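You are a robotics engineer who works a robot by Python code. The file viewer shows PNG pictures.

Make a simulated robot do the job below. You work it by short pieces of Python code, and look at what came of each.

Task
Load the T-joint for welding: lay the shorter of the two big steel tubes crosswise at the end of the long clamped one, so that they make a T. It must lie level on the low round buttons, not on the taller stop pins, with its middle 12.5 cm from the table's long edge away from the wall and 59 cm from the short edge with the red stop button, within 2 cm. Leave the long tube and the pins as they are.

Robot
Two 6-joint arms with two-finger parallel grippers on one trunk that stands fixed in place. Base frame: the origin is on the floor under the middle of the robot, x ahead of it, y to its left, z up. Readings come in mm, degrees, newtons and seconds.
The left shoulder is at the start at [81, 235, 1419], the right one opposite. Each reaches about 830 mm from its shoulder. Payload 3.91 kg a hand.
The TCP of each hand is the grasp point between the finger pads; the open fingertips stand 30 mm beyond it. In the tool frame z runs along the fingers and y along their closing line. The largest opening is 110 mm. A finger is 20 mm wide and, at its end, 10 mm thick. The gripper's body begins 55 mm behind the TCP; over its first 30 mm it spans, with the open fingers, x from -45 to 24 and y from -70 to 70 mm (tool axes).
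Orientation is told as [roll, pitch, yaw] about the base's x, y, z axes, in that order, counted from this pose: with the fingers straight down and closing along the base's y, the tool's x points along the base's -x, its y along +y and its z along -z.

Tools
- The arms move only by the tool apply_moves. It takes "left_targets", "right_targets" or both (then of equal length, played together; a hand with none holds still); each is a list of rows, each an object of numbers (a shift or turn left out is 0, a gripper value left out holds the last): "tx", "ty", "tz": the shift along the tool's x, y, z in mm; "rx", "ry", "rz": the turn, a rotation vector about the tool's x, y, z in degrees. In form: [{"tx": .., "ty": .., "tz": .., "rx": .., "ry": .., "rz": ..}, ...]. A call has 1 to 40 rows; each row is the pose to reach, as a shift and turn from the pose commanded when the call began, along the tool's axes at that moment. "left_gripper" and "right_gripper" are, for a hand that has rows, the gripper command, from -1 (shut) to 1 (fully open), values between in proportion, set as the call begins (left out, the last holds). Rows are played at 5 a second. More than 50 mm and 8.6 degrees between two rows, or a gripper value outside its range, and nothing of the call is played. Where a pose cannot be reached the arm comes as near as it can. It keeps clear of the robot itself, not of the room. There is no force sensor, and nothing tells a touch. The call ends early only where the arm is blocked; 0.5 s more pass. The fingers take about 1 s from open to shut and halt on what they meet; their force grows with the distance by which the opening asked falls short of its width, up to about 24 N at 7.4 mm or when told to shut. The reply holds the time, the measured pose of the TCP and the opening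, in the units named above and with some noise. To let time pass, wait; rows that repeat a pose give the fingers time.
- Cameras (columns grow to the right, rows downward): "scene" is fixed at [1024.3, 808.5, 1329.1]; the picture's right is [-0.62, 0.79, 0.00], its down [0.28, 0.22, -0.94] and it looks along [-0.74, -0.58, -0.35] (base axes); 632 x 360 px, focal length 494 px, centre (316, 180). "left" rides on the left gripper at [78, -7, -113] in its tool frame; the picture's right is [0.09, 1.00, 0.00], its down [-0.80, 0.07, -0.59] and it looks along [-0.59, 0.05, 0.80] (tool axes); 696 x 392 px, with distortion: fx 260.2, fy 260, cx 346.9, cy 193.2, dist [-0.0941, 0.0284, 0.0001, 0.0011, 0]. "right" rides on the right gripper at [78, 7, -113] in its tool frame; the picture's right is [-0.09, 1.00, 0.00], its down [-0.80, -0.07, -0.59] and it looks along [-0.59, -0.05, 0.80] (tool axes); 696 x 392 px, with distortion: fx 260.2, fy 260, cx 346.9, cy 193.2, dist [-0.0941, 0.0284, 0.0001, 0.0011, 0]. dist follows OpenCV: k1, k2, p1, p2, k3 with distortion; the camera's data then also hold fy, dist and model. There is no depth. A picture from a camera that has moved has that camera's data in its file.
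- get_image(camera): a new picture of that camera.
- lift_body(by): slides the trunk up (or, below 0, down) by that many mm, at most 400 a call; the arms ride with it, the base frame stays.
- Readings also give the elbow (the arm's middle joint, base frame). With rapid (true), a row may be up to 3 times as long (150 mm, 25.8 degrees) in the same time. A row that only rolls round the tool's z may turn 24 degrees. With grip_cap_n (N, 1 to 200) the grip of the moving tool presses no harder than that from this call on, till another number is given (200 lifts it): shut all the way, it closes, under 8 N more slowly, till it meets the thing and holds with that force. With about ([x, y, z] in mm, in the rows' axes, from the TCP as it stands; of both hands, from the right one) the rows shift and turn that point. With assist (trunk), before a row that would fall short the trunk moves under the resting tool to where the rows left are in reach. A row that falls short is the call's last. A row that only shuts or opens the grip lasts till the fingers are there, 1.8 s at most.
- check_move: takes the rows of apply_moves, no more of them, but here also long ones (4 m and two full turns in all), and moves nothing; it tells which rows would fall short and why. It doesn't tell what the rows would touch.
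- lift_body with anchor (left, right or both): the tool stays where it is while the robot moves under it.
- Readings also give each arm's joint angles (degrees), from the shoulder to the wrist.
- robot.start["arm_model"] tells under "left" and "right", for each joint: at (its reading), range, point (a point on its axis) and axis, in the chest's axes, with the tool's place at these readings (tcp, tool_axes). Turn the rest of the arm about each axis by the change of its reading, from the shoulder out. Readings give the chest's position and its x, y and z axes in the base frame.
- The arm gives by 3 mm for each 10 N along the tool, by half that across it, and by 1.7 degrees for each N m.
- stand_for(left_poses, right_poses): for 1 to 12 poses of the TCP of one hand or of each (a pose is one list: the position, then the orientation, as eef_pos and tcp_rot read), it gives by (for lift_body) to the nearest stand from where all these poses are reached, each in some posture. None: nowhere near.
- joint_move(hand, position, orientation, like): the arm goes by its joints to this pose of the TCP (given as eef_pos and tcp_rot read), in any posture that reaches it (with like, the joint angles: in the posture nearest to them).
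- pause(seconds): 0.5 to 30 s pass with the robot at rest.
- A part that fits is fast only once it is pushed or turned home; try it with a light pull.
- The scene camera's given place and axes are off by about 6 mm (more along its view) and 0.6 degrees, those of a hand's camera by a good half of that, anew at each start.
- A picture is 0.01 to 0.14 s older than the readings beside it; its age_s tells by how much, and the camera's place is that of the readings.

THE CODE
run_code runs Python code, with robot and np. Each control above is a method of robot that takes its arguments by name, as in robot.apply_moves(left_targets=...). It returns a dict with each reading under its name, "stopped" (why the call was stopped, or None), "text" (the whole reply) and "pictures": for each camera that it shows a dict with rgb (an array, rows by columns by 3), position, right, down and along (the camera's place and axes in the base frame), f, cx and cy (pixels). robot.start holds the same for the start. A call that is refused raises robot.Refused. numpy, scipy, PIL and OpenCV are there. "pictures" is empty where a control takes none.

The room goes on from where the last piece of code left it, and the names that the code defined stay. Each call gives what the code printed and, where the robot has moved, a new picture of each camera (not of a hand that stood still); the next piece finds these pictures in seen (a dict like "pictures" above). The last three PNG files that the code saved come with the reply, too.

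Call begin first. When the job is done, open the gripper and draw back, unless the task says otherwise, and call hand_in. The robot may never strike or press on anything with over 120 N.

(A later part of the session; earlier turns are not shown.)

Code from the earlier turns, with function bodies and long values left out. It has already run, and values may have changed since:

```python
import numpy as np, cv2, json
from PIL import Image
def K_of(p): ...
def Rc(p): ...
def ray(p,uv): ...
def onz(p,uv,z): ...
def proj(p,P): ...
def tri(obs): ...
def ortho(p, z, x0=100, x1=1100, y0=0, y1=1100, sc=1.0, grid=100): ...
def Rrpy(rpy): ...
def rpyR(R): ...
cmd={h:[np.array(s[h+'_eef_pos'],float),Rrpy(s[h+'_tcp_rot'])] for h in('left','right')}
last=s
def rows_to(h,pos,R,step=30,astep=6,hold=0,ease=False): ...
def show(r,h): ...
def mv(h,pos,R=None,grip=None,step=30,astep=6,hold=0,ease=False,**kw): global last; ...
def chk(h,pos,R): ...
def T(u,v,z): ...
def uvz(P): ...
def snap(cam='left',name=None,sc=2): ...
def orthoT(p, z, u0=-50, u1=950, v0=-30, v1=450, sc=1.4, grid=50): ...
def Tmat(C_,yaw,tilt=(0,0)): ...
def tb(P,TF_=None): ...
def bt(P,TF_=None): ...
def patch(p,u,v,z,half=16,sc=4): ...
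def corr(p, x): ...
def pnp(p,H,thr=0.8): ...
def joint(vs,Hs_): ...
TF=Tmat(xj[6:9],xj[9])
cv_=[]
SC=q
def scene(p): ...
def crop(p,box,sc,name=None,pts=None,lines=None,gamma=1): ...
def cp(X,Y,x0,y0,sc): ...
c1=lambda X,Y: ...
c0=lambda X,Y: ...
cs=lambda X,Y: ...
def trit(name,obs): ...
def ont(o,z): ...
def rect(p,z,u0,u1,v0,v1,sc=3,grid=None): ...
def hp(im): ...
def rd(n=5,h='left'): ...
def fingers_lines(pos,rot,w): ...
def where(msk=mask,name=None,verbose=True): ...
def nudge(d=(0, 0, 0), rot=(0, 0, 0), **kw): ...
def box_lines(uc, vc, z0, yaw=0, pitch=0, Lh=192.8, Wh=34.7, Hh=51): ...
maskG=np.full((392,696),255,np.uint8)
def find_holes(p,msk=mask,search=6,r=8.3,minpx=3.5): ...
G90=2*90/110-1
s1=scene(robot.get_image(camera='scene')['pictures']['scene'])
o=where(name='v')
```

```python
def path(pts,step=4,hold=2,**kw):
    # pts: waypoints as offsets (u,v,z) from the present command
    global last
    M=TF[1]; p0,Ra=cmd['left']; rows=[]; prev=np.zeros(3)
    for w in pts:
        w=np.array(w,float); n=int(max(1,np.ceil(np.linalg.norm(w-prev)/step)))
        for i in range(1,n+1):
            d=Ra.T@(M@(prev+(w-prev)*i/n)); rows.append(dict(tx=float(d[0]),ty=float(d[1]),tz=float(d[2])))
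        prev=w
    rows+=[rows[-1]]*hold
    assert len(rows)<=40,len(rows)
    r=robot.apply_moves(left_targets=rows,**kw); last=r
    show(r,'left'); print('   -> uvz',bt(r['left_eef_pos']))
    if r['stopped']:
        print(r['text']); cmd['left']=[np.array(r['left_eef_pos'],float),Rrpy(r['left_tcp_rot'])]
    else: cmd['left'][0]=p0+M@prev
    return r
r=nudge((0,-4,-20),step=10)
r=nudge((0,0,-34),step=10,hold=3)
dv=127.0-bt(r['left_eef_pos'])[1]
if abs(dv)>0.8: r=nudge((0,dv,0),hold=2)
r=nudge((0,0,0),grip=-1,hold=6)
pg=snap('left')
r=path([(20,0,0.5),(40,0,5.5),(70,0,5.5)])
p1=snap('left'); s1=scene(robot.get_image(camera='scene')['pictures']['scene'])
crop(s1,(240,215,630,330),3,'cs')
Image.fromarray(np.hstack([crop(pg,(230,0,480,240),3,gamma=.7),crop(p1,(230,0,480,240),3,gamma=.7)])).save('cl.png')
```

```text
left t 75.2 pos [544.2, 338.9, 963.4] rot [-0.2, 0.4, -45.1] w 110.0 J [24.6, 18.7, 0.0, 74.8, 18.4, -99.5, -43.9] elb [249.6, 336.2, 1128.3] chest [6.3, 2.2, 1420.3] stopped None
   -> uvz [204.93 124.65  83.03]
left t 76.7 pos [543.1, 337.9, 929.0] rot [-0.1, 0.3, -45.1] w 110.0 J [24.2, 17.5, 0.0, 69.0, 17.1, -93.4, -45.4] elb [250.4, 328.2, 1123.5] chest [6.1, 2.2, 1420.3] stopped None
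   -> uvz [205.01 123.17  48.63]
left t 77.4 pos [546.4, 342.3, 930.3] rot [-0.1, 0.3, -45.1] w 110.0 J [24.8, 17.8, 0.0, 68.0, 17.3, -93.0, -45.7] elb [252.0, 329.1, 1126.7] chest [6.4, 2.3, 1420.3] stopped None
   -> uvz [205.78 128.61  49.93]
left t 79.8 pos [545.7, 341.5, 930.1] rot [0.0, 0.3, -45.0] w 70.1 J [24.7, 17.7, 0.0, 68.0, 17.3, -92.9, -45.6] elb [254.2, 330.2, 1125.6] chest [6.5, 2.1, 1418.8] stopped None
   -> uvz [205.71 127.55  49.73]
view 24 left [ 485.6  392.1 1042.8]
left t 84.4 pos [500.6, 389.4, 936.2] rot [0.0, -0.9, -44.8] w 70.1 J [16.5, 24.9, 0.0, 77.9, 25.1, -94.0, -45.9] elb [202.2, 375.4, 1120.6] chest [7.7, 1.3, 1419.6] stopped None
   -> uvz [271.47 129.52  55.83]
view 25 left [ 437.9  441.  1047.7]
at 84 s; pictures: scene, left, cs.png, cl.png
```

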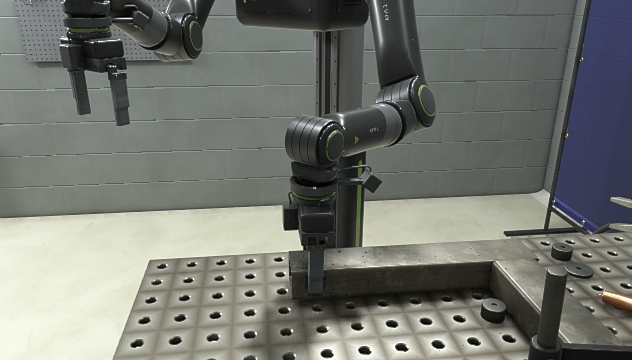

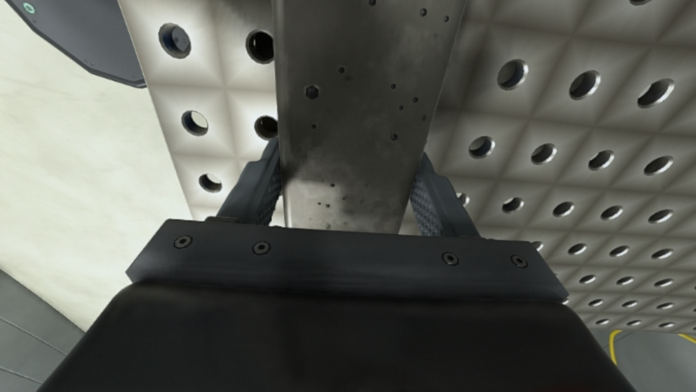

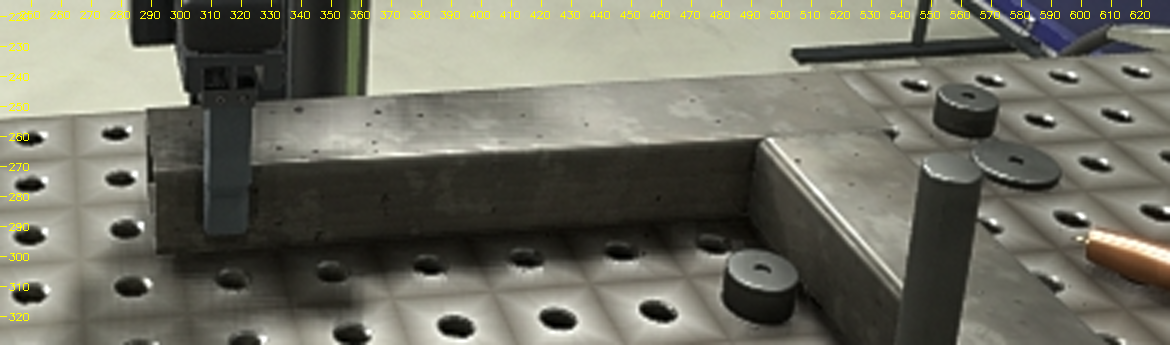

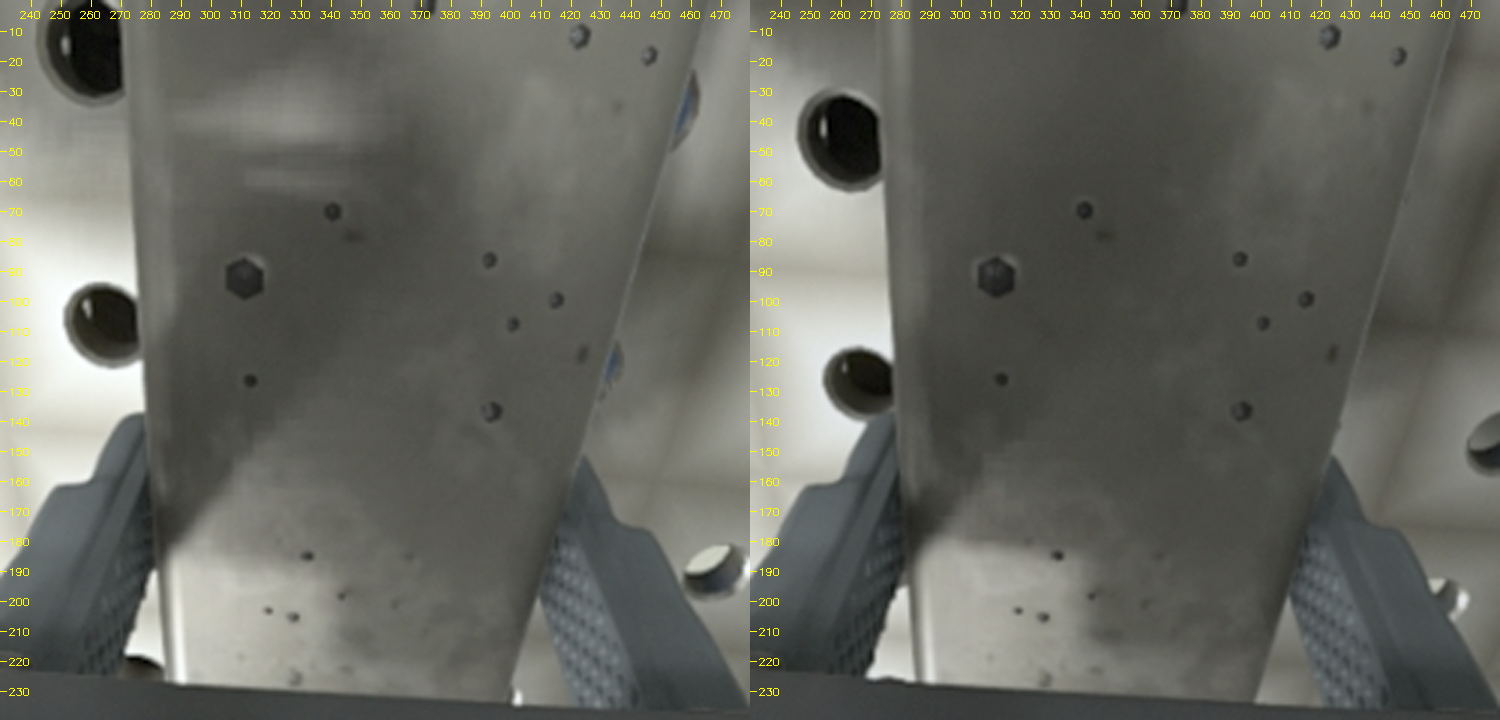

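```python
r=path([(10,-1,0),(28,-1,4),(60,-1,2.5)],step=3)
r=path([(-2,0,0)],step=2,hold=1)
s1=scene(robot.get_image(camera='scene')['pictures']['scene'])
r=nudge((0,0,0),grip=1,hold=5)
s2=scene(robot.get_image(camera='scene')['pictures']['scene'])
Image.fromarray(np.vstack([crop(s1,(300,215,630,330),4),crop(s2,(300,215,630,330),4)])).save('cs.png')
o=where(name='v')
```

```text
left t 89.2 pos [456.3, 431.0, 937.6] rot [0.0, -0.3, -45.0] w 70.0 J [9.7, 31.4, 0.0, 83.4, 31.3, -93.3, -46.0] elb [159.1, 417.3, 1125.8] chest [7.2, 2.6, 1418.5] stopped None
   -> uvz [332.21 127.59  57.23]
left t 89.7 pos [456.3, 431.1, 937.7] rot [0.0, -0.3, -45.0] w 70.0 J [9.8, 31.2, 0.0, 83.4, 31.1, -93.4, -46.0] elb [158.0, 415.7, 1129.8] chest [7.3, 4.6, 1417.8] stopped None
   -> uvz [332.29 127.66  57.33]
left t 91.7 pos [454.7, 430.7, 938.6] rot [0.1, 0.2, -45.0] w 109.9 J [10.0, 31.1, 0.0, 83.4, 30.7, -93.9, -46.0] elb [160.5, 413.8, 1129.2] chest [6.9, 3.6, 1420.0] stopped None
   -> uvz [333.13 126.25  58.23]
view 26 left [ 394.9  481.4 1051.7]
read [333.13 126.25  58.23] [0.1, 0.2, -45.0] w 109.9 | cam [334.39 126.67  57.21] [  0.13   0.13 -44.97] err 0.66 12
at 92 s; pictures: scene, left, cs.png, v.png
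```

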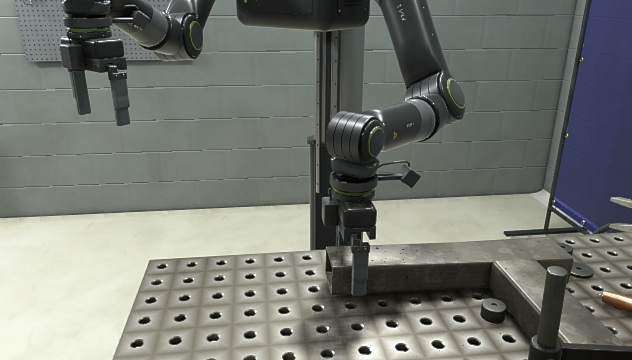

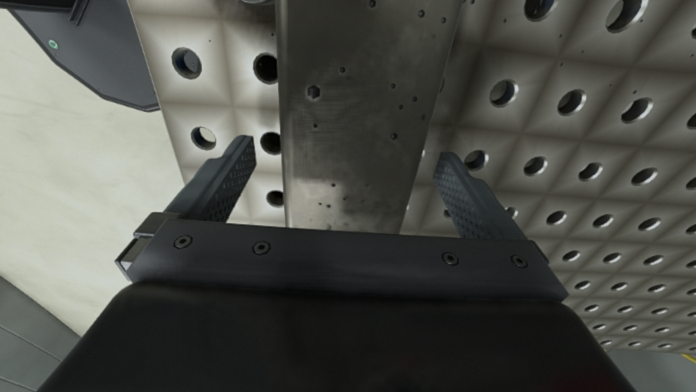

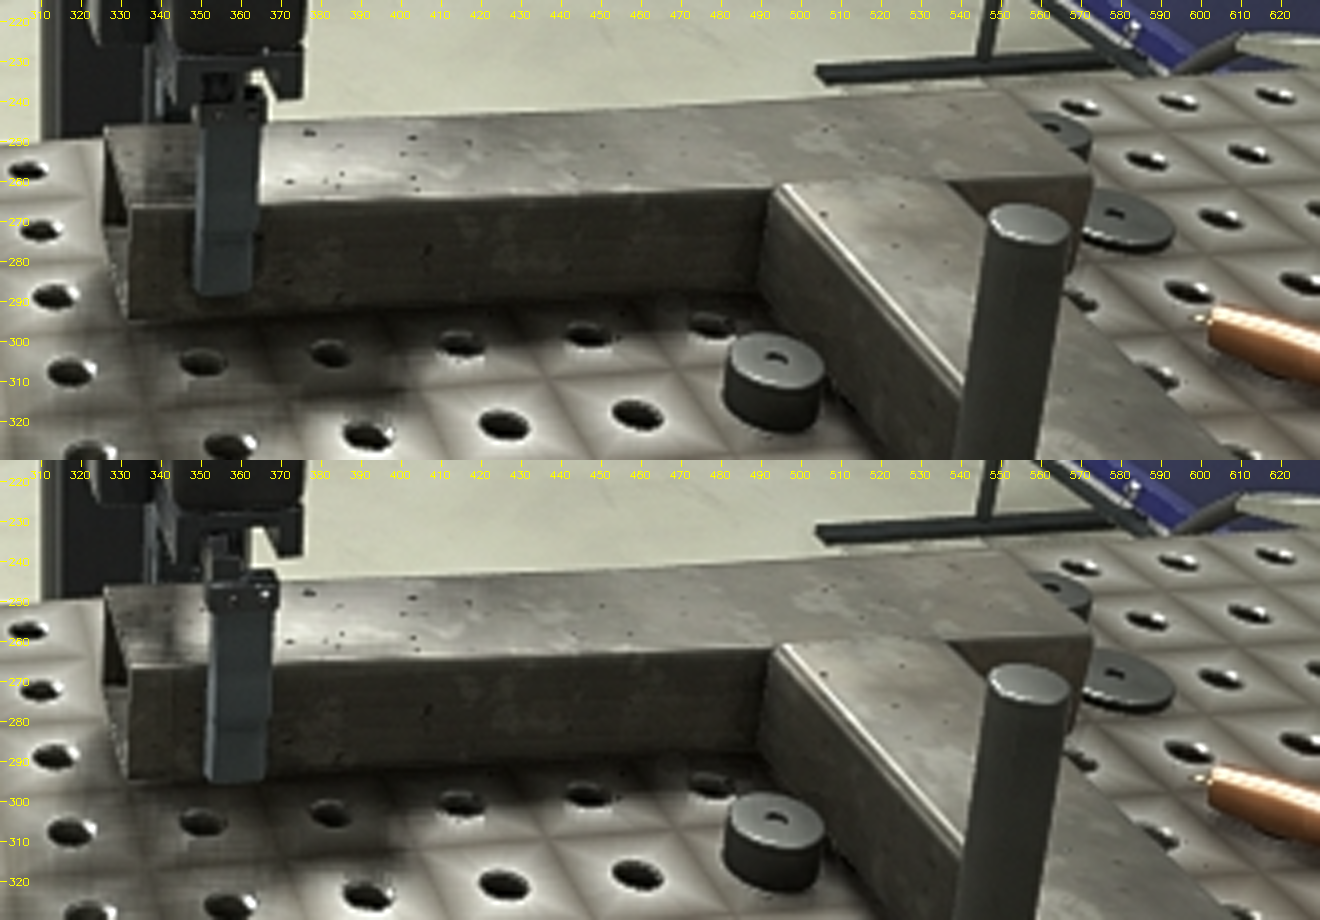

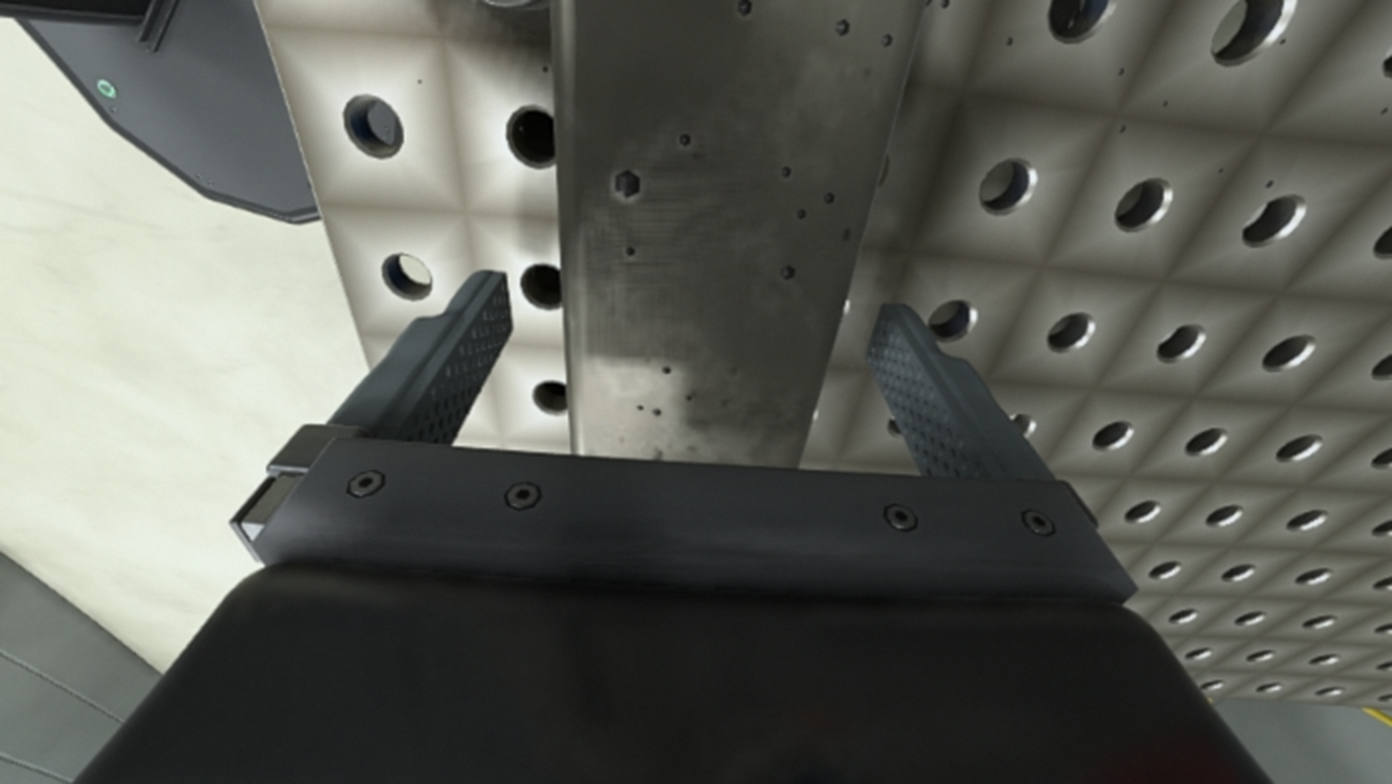

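```python
r=nudge((0,0,55),step=15,hold=1)
M=TF[1]
print(bt(cmd['left'][0]))
chk('left',tb([662,130,110]),cmd['left'][1])
chk('left',tb([765,130,58]),cmd['left'][1])
chk('left',tb([765,130,115]),cmd['left'][1])
r=nudge((329,1,0),step=25,hold=3,grip=G90)
o=where(name='v')
Image.fromarray(rect(o[0],50,580,760,50,230,6,10)).save('r.png')
```

```text
left t 93.4 pos [454.8, 432.6, 992.6] rot [0.1, 0.2, -45.0] w 109.9 J [10.5, 35.5, 0.0, 91.8, 35.7, -101.5, -41.4] elb [160.4, 435.4, 1142.5] chest [6.8, 3.8, 1420.0] stopped None
   -> uvz [334.41 127.66 112.23]
[333.7  130.13 111.  ]
every row is in reach
every row is in reach
every row is in reach
left t 97.1 pos [222.7, 664.2, 992.3] rot [0.0, 0.2, -45.0] w 89.8 J [-32.1, 74.5, 0.0, 82.0, 81.5, -57.4, -62.9] elb [-3.1, 568.3, 1341.8] chest [4.6, 4.7, 1418.5] stopped None
   -> uvz [662.29 127.22 111.93]
view 27 left [ 163.   715.6 1107. ]
read [662.15 127.36 111.93] [0.0, 0.2, -45.0] w 89.8 | cam [661.79 126.63 109.46] [  0.12   0.81 -45.1 ] err 0.65 11
at 98 s; pictures: scene, left, v.png, r.png
```

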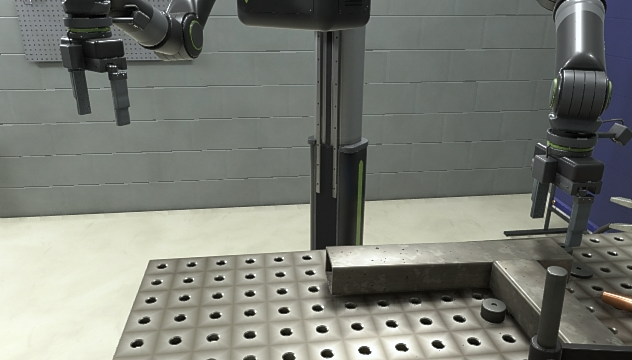

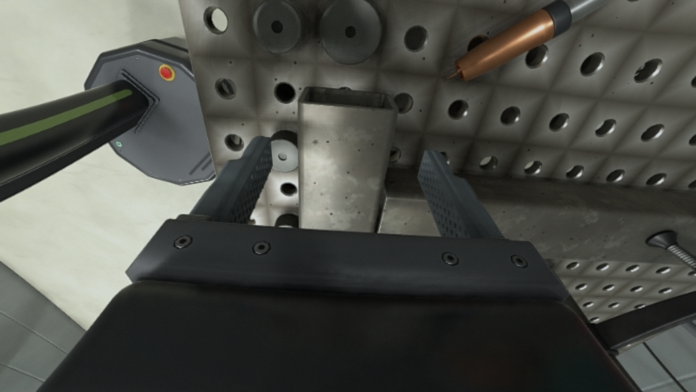

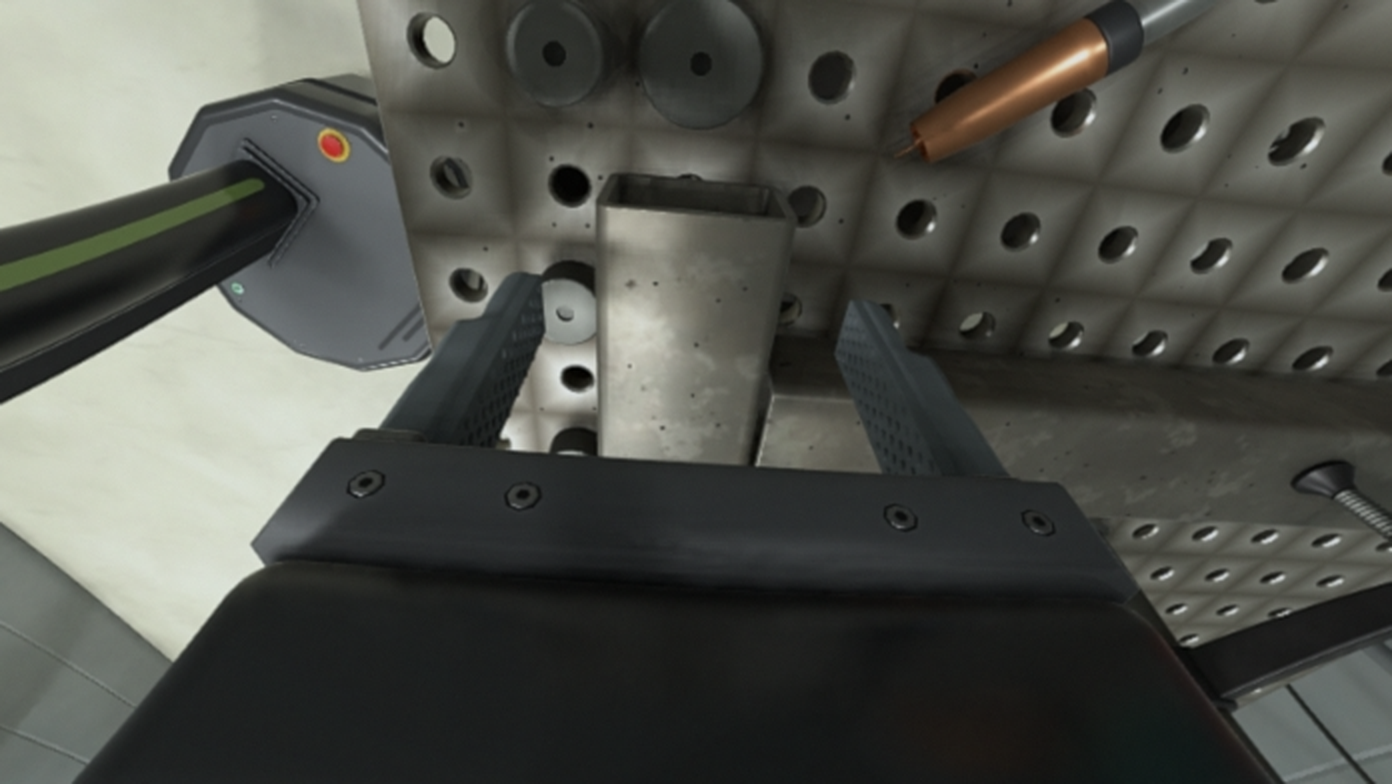

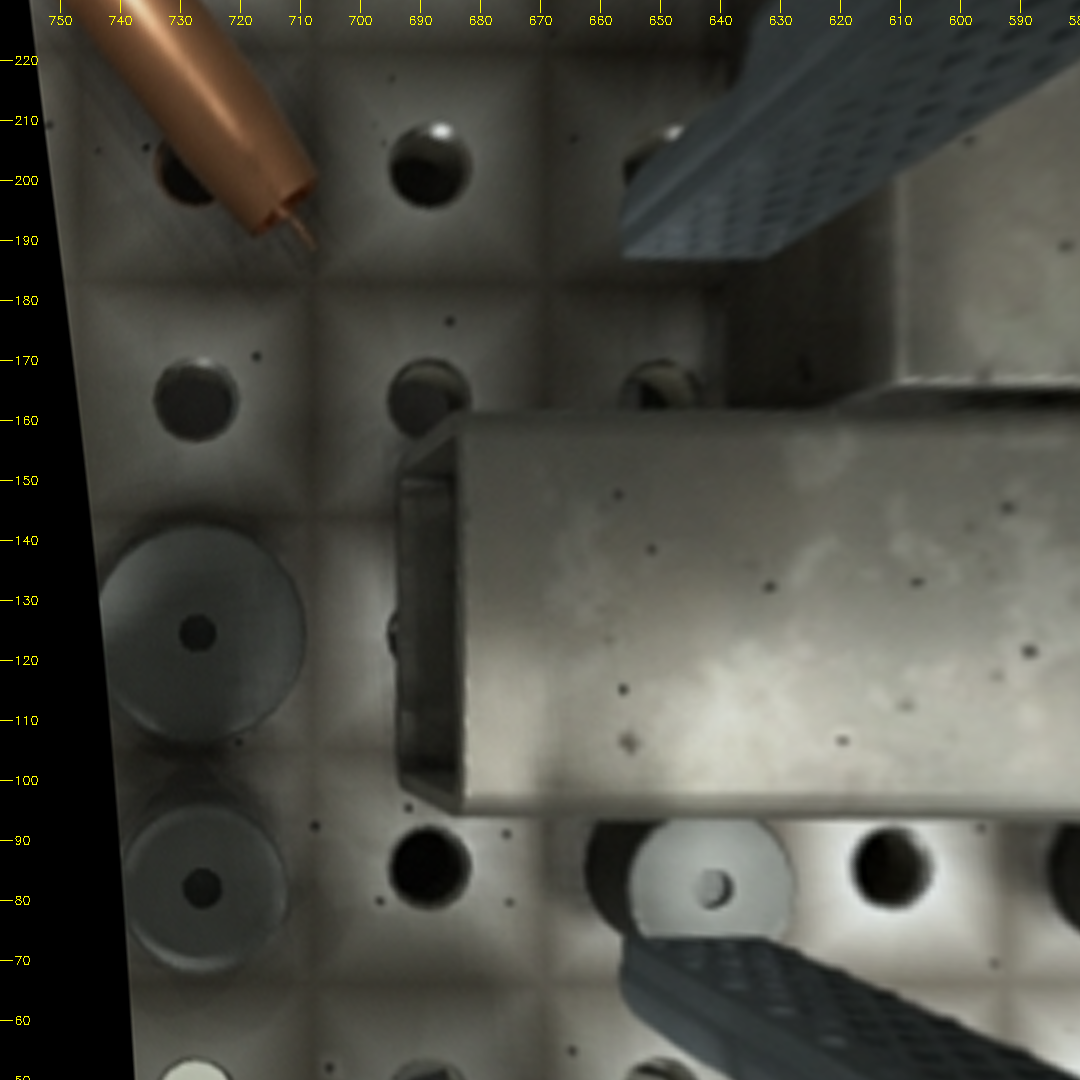

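```python
r=nudge((-2,0,-30),step=10,hold=1)
r=nudge((0,0,-30),step=6,hold=3)
o=where()
r=nudge((0,0,0),grip=-1,hold=6)
zg=bt(r['left_eef_pos'])
pg=snap('left'); sg=scene(robot.get_image(camera='scene')['pictures']['scene'])
r=nudge((0,0,12),step=2.5,hold=3)
p1=snap('left'); s1=scene(robot.get_image(camera='scene')['pictures']['scene'])
Image.fromarray(np.vstack([crop(sg,(300,215,630,330),4),crop(s1,(300,215,630,330),4)])).save('cs.png')
Image.fromarray(np.hstack([crop(pg,(230,0,480,240),3,gamma=.7),crop(p1,(230,0,480,240),3,gamma=.7)])).save('cl.png')
```

```text
left t 99.0 pos [224.5, 665.1, 961.6] rot [0.0, 0.2, -45.0] w 89.8 J [-27.2, 68.1, 0.0, 77.7, 75.8, -60.1, -65.4] elb [-4.2, 557.8, 1303.3] chest [4.7, 4.7, 1418.5] stopped None
   -> uvz [661.66 129.13  81.23]
left t 100.7 pos [223.9, 665.1, 933.3] rot [0.0, 0.2, -45.0] w 89.8 J [-23.3, 62.9, 0.0, 73.0, 71.5, -60.9, -68.5] elb [-0.3, 543.0, 1273.6] chest [4.6, 4.6, 1418.5] stopped None
   -> uvz [662.08 128.7   52.93]
view 28 left [ 165.5  715.2 1046.4]
read [662.08 128.7   52.93] [0.0, 0.2, -45.0] w 89.8 | cam [661.79 127.18  50.32] [  0.51   1.05 -44.98] err 0.25 5
left t 103.4 pos [223.9, 664.6, 933.8] rot [-0.1, 0.0, -45.3] w 69.8 J [-23.4, 63.0, 0.0, 73.0, 71.8, -60.8, -68.8] elb [-0.7, 542.6, 1272.9] chest [4.6, 4.4, 1418.5] stopped None
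   -> uvz [661.73 128.35  53.43]
view 29 left [ 164.5  716.3 1046. ]
left t 105.1 pos [225.6, 663.4, 940.0] rot [0.0, 0.2, -45.5] w 69.8 J [-24.6, 64.3, 0.0, 74.8, 72.4, -60.6, -67.6] elb [-3.0, 546.6, 1278.8] chest [5.9, 4.6, 1418.8] stopped None
   -> uvz [659.68 128.7   59.63]
view 30 left [ 166.3  714.7 1053.9]
at 105 s; pictures: scene, left, cs.png, cl.png
```

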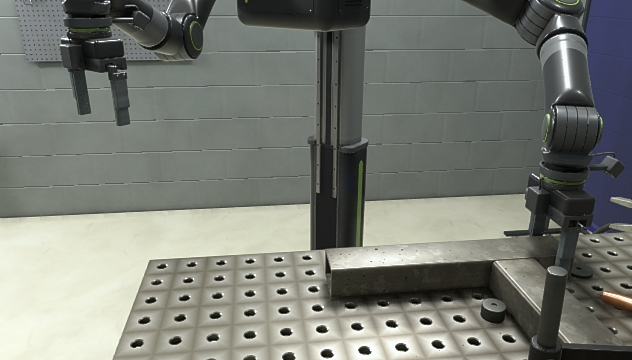

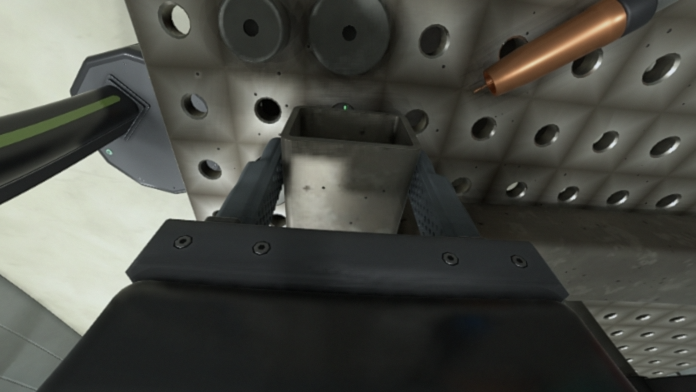

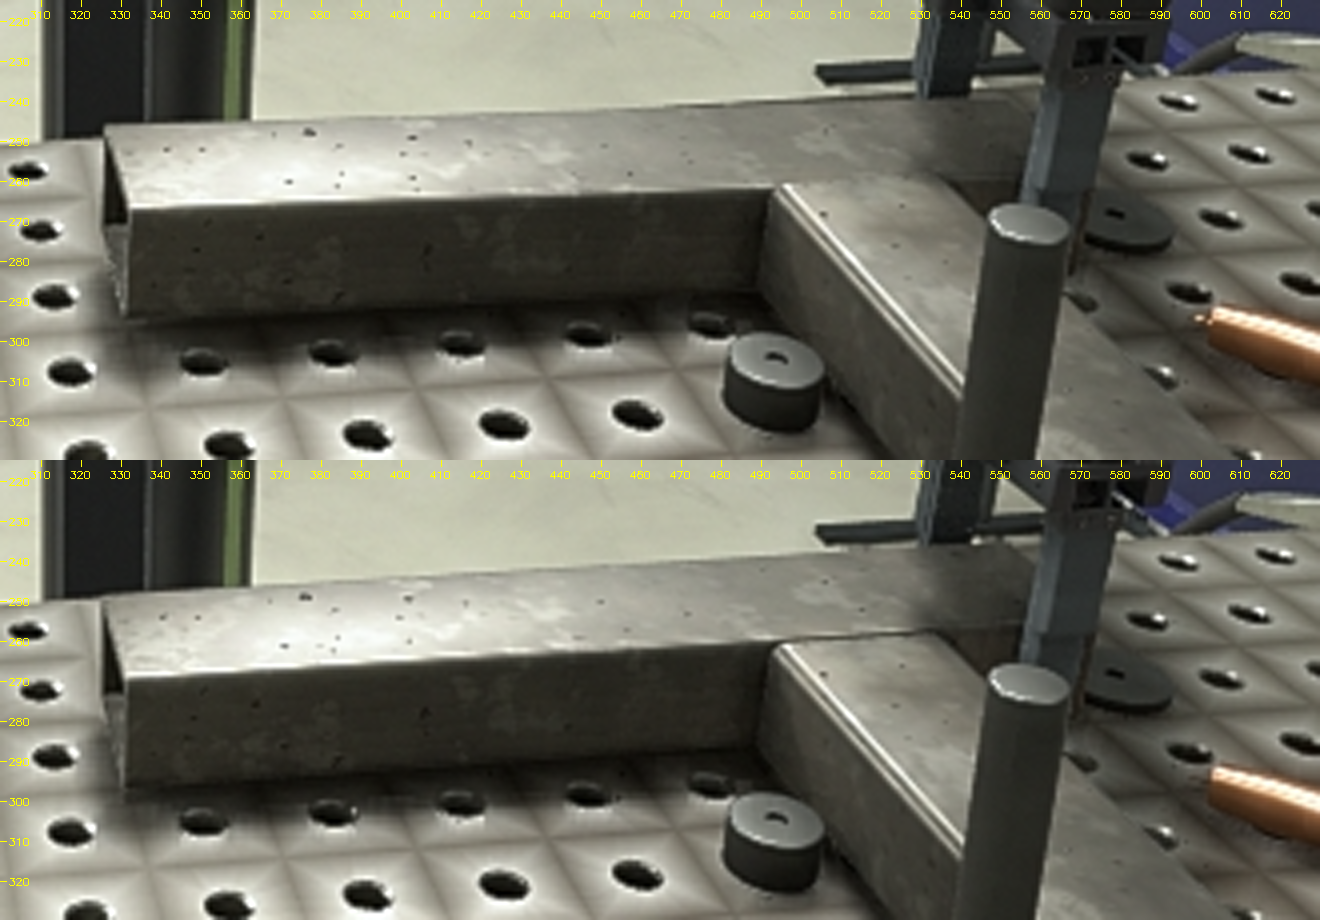

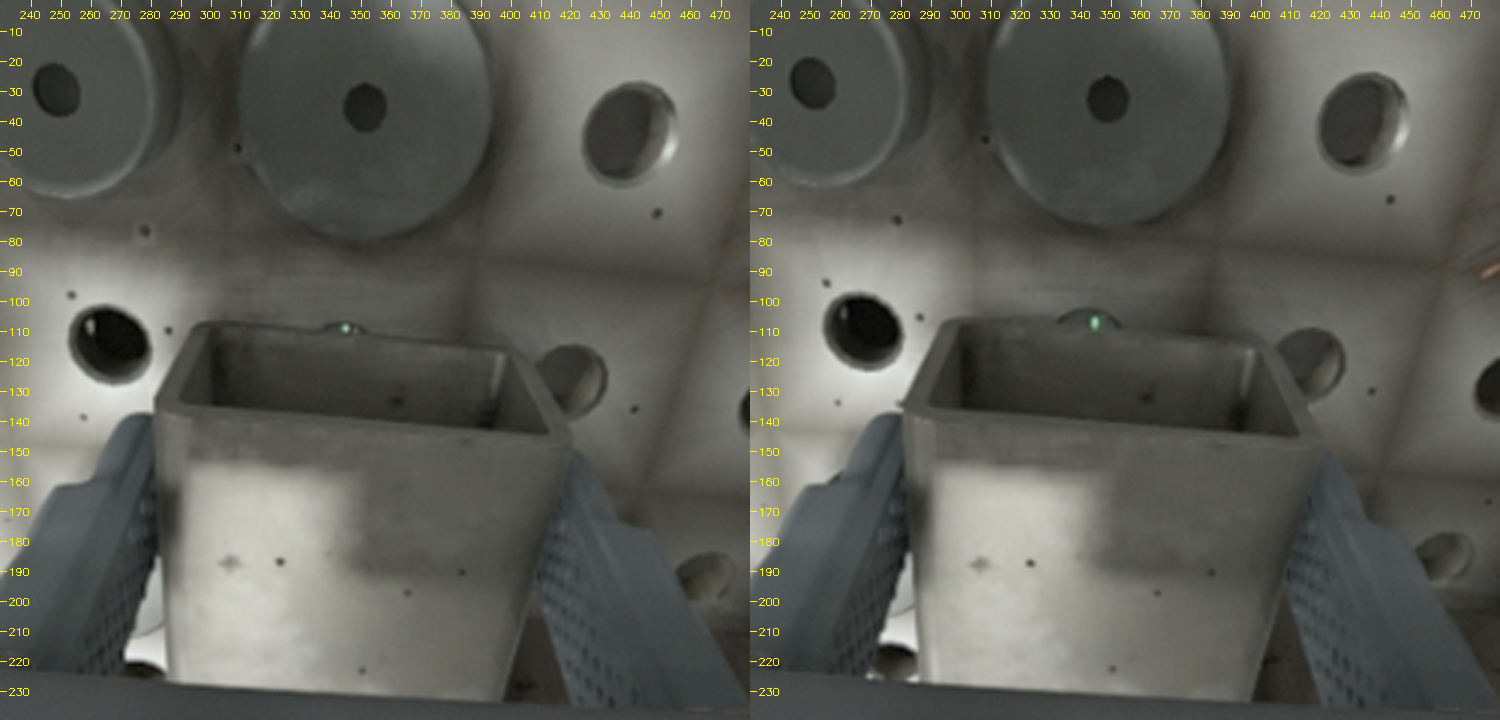

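```python
r=nudge((0,0,4),step=2,hold=3)
assert bt(r['left_eef_pos'])[2]-zg[2]>8.5
r=path([(45,-0.5,0)],step=3)
p1=snap('left','v'); s1=scene(robot.get_image(camera='scene')['pictures']['scene'])
crop(s1,(300,215,630,330),4,'cs');
```

```text
left t 106.3 pos [226.1, 663.4, 945.1] rot [0.0, 0.3, -45.4] w 69.8 J [-25.2, 65.1, 0.0, 75.7, 73.0, -60.5, -66.8] elb [-5.5, 548.4, 1286.0] chest [6.1, 4.7, 1418.8] stopped None
   -> uvz [659.32 129.06  64.73]
left t 110.0 pos [195.6, 695.5, 946.4] rot [0.0, -0.1, -45.1] w 69.8 J [-28.1, 67.1, 0.0, 70.0, 80.1, -57.1, -74.8] elb [-10.0, 552.8, 1300.5] chest [6.9, 5.4, 1419.5] stopped None
   -> uvz [703.59 130.18  66.03]
view 31 left [ 133.9  745.4 1059.6]
at 110 s; pictures: scene, left, v.png, cs.png
```

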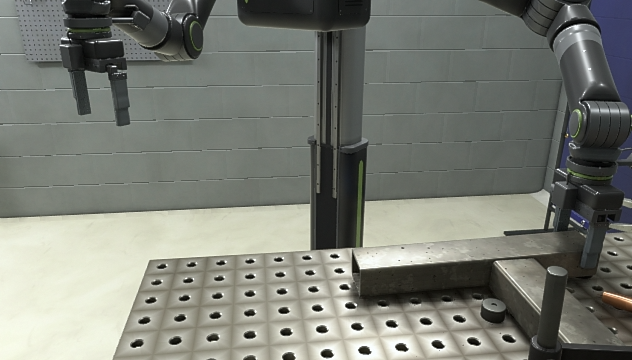

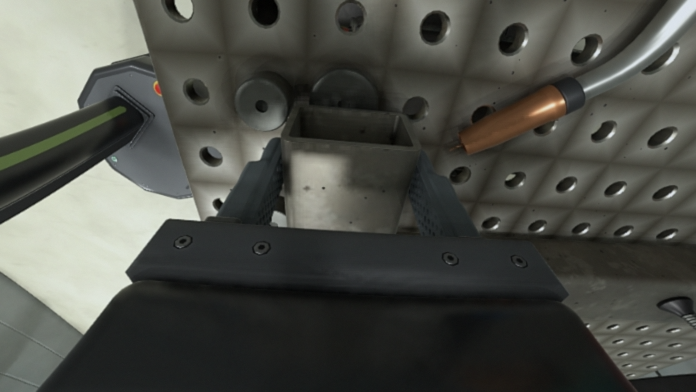

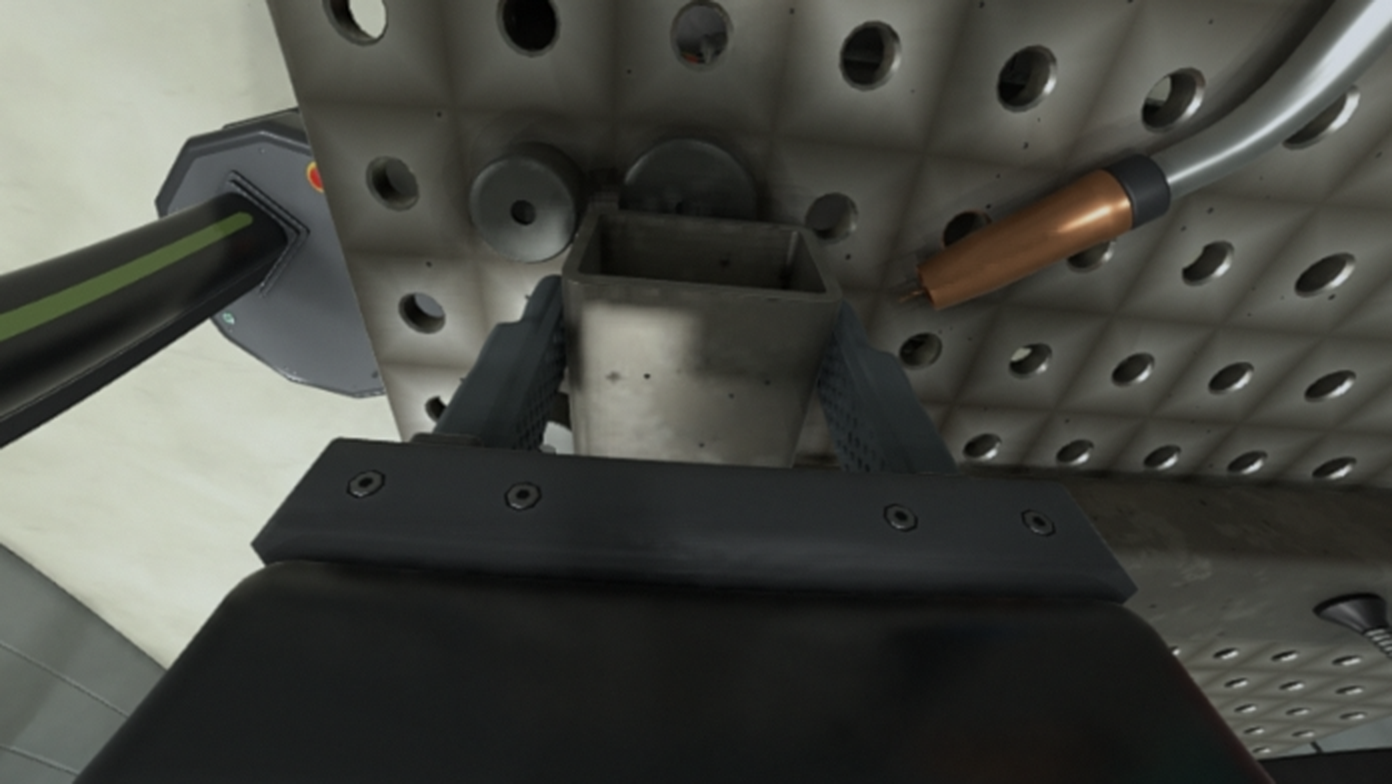

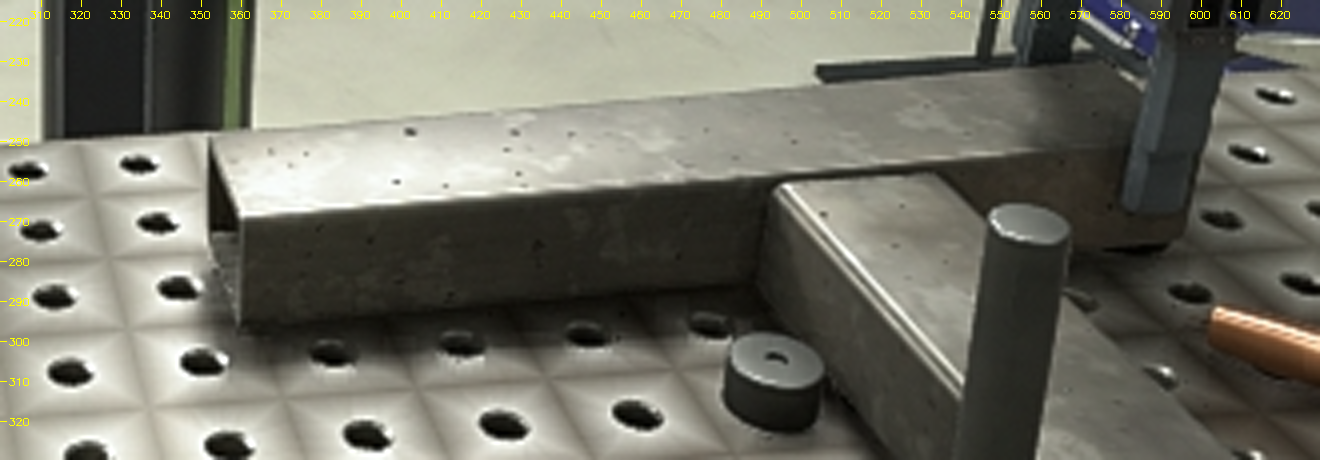

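```python
r=path([(15,-2,-1),(54,-2,-2)],step=3)
r=nudge((0,0,-4),step=1.5,hold=3)
r=nudge((0,0,-3),step=1.5,hold=3)
o=where(maskG,name='v')
s1=scene(robot.get_image(camera='scene')['pictures']['scene'])
crop(s1,(350,215,632,330),5,'cs',lines=box_lines(586,127,6));
Image.fromarray(rect(o[0],55,720,850,50,230,6,10)).save('r.png')
```

```text
left t 114.6 pos [155.2, 732.8, 944.4] rot [0.2, -0.4, -44.9] w 69.8 J [-29.7, 67.6, 0.0, 60.6, 88.4, -54.9, -87.3] elb [-15.9, 552.2, 1306.5] chest [6.0, 6.7, 1418.7] stopped None
   -> uvz [758.53 127.97  64.03]
left t 115.9 pos [153.3, 732.8, 940.7] rot [0.1, -0.5, -44.9] w 69.8 J [-28.9, 66.9, 0.0, 59.7, 87.8, -55.1, -87.9] elb [-12.9, 553.8, 1298.9] chest [5.6, 6.8, 1418.7] stopped None
   -> uvz [759.87 126.62  60.33]
left t 117.0 pos [152.9, 734.0, 939.3] rot [0.0, -0.4, -45.1] w 69.8 J [-28.2, 66.5, 0.0, 58.9, 87.4, -55.5, -88.4] elb [-10.8, 551.5, 1299.9] chest [3.5, 7.4, 1419.4] stopped None
   -> uvz [761.   127.19  58.93]
view 32 left [  93.2  784.6 1052. ]
read [761.   127.19  58.93] [0.0, -0.4, -45.1] w 69.8 | cam [760.11 126.29  57.68] [  0.27   0.74 -44.89] err 0.73 8
at 118 s; pictures: scene, left, v.png, cs.png, r.png
```

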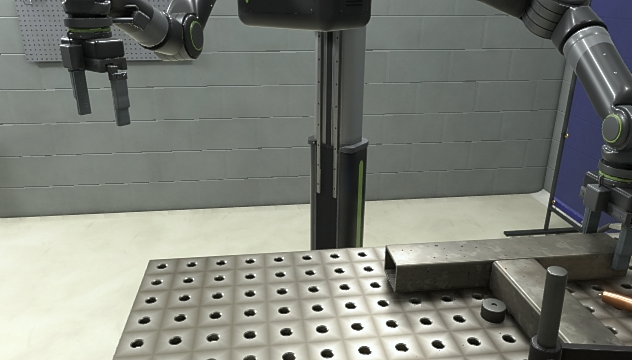

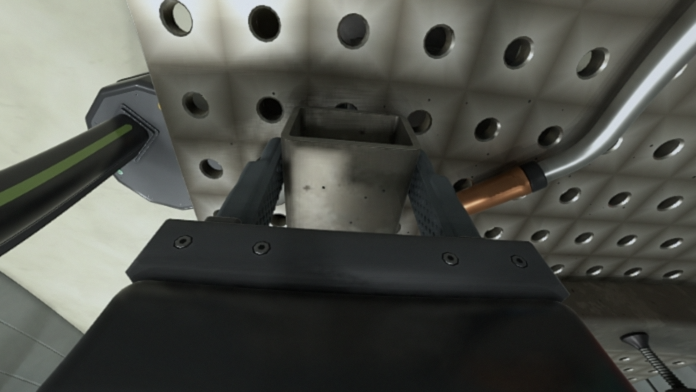

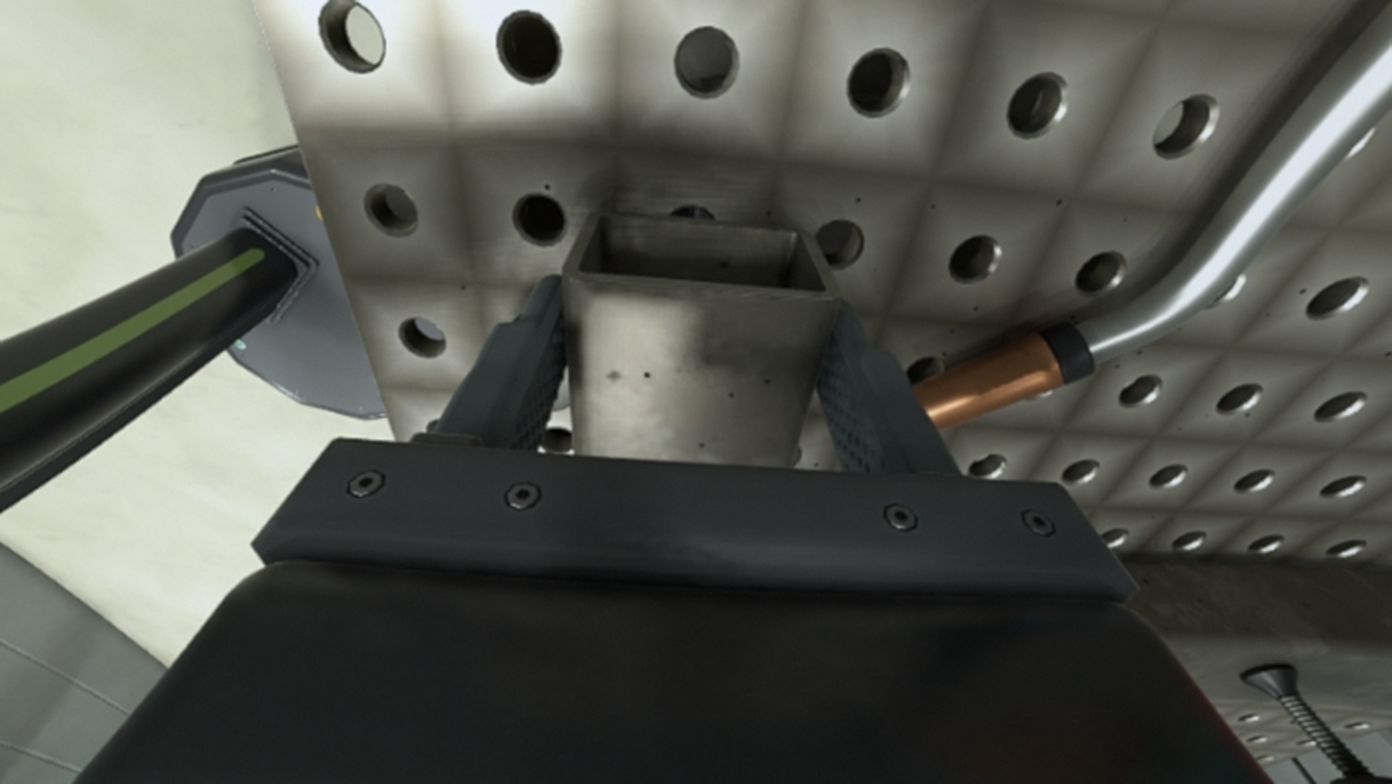

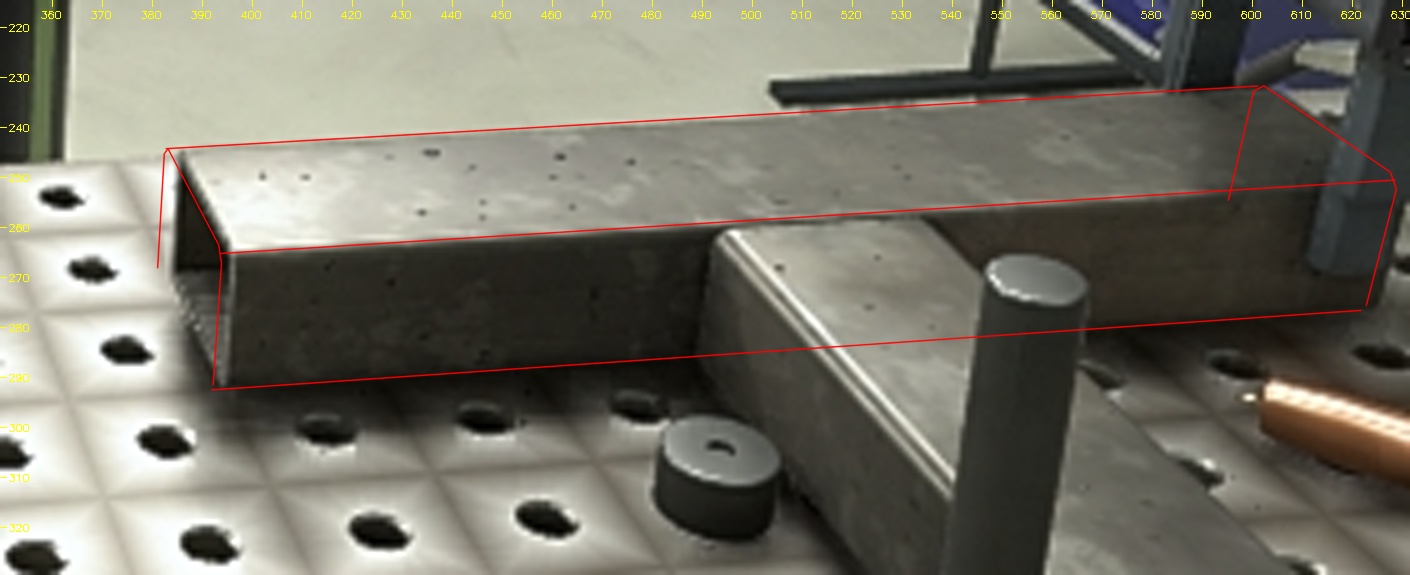

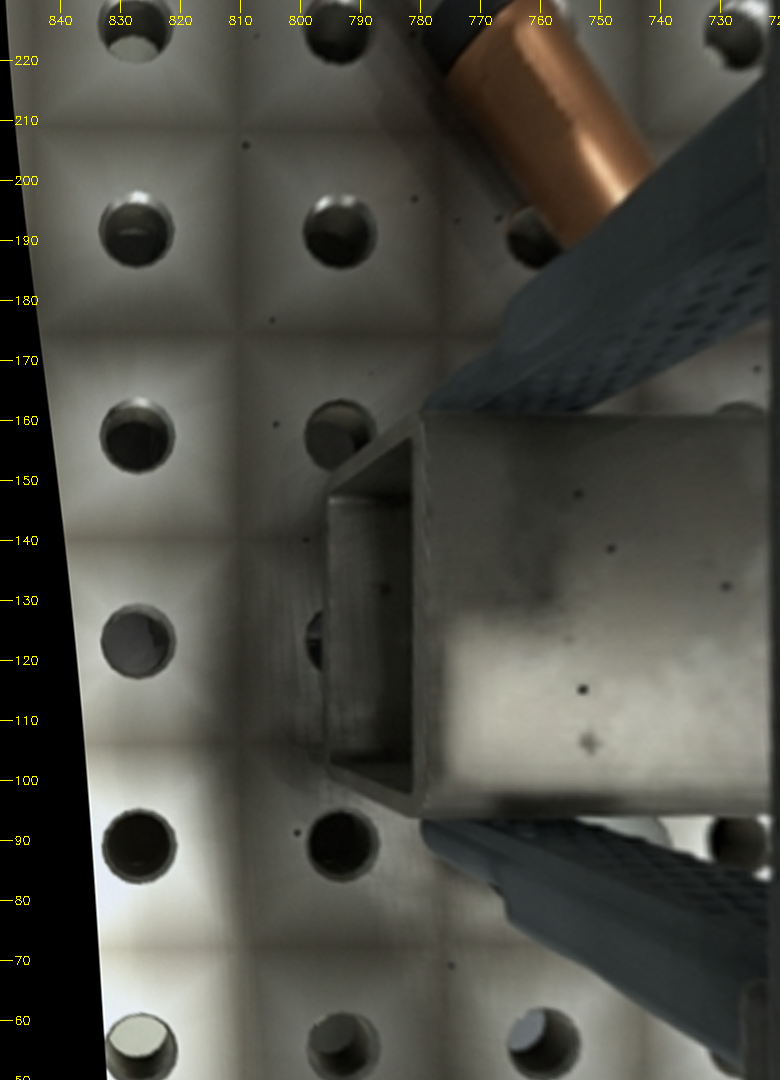

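```python
r=nudge((0,0,0),grip=G90,hold=5)
r=nudge((0,0,60),step=10,hold=1)
r=nudge((-110,20,40),step=25,grip=1,hold=1)
chk('left',T(600,185,1070),[0,15,45])
r=mv('left',T(600,185,1070),[0,15,45],hold=3)
o=where(name='v'); f1=o[0]
s1=scene(robot.get_image(camera='scene')['pictures']['scene'])
Image.fromarray(rect(f1,55,370,810,30,230,3,20)).save('r.png')
crop(s1,(350,215,632,330),5,'cs',lines=box_lines(589,127.5,6));
```

```text
left t 119.3 pos [153.2, 734.4, 939.3] rot [0.0, 0.1, -45.1] w 89.8 J [-27.6, 66.2, 0.0, 58.3, 86.4, -55.8, -88.3] elb [-10.5, 551.5, 1291.4] chest [3.6, 4.0, 1419.9] stopped None
   -> uvz [761.08 127.69  58.93]
left t 121.0 pos [153.8, 733.4, 999.8] rot [0.0, 0.1, -45.1] w 89.8 J [-39.2, 77.2, 0.0, 68.4, 98.1, -51.8, -84.0] elb [-17.5, 568.7, 1366.5] chest [3.5, 3.9, 1419.9] stopped None
   -> uvz [759.94 127.4  119.43]
left t 123.2 pos [245.1, 668.9, 1040.6] rot [-0.1, 0.1, -45.1] w 110.1 J [-34.8, 83.7, 0.0, 85.0, 89.8, -56.2, -60.8] elb [15.0, 578.8, 1393.2] chest [3.9, 4.0, 1419.9] stopped None
   -> uvz [649.78 146.38 160.23]
every row is in reach
left t 127.1 pos [301.5, 656.6, 1072.3] rot [0.4, 15.0, 44.9] w 110.1 J [-7.9, 74.4, 0.0, 71.6, 83.5, -91.3, 24.2] elb [74.9, 572.0, 1323.0] chest [4.8, 4.6, 1418.1] stopped None
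view 33 left [ 273.3  617.9 1201. ]
read [601.07 177.72 191.83] [0.2, 15.1, 44.8] w 110.1 | cam [601.54 178.37 191.62] [ 0.27 15.2  44.87] err 0.37 50
at 128 s; pictures: scene, left, v.png, r.png, cs.png
```

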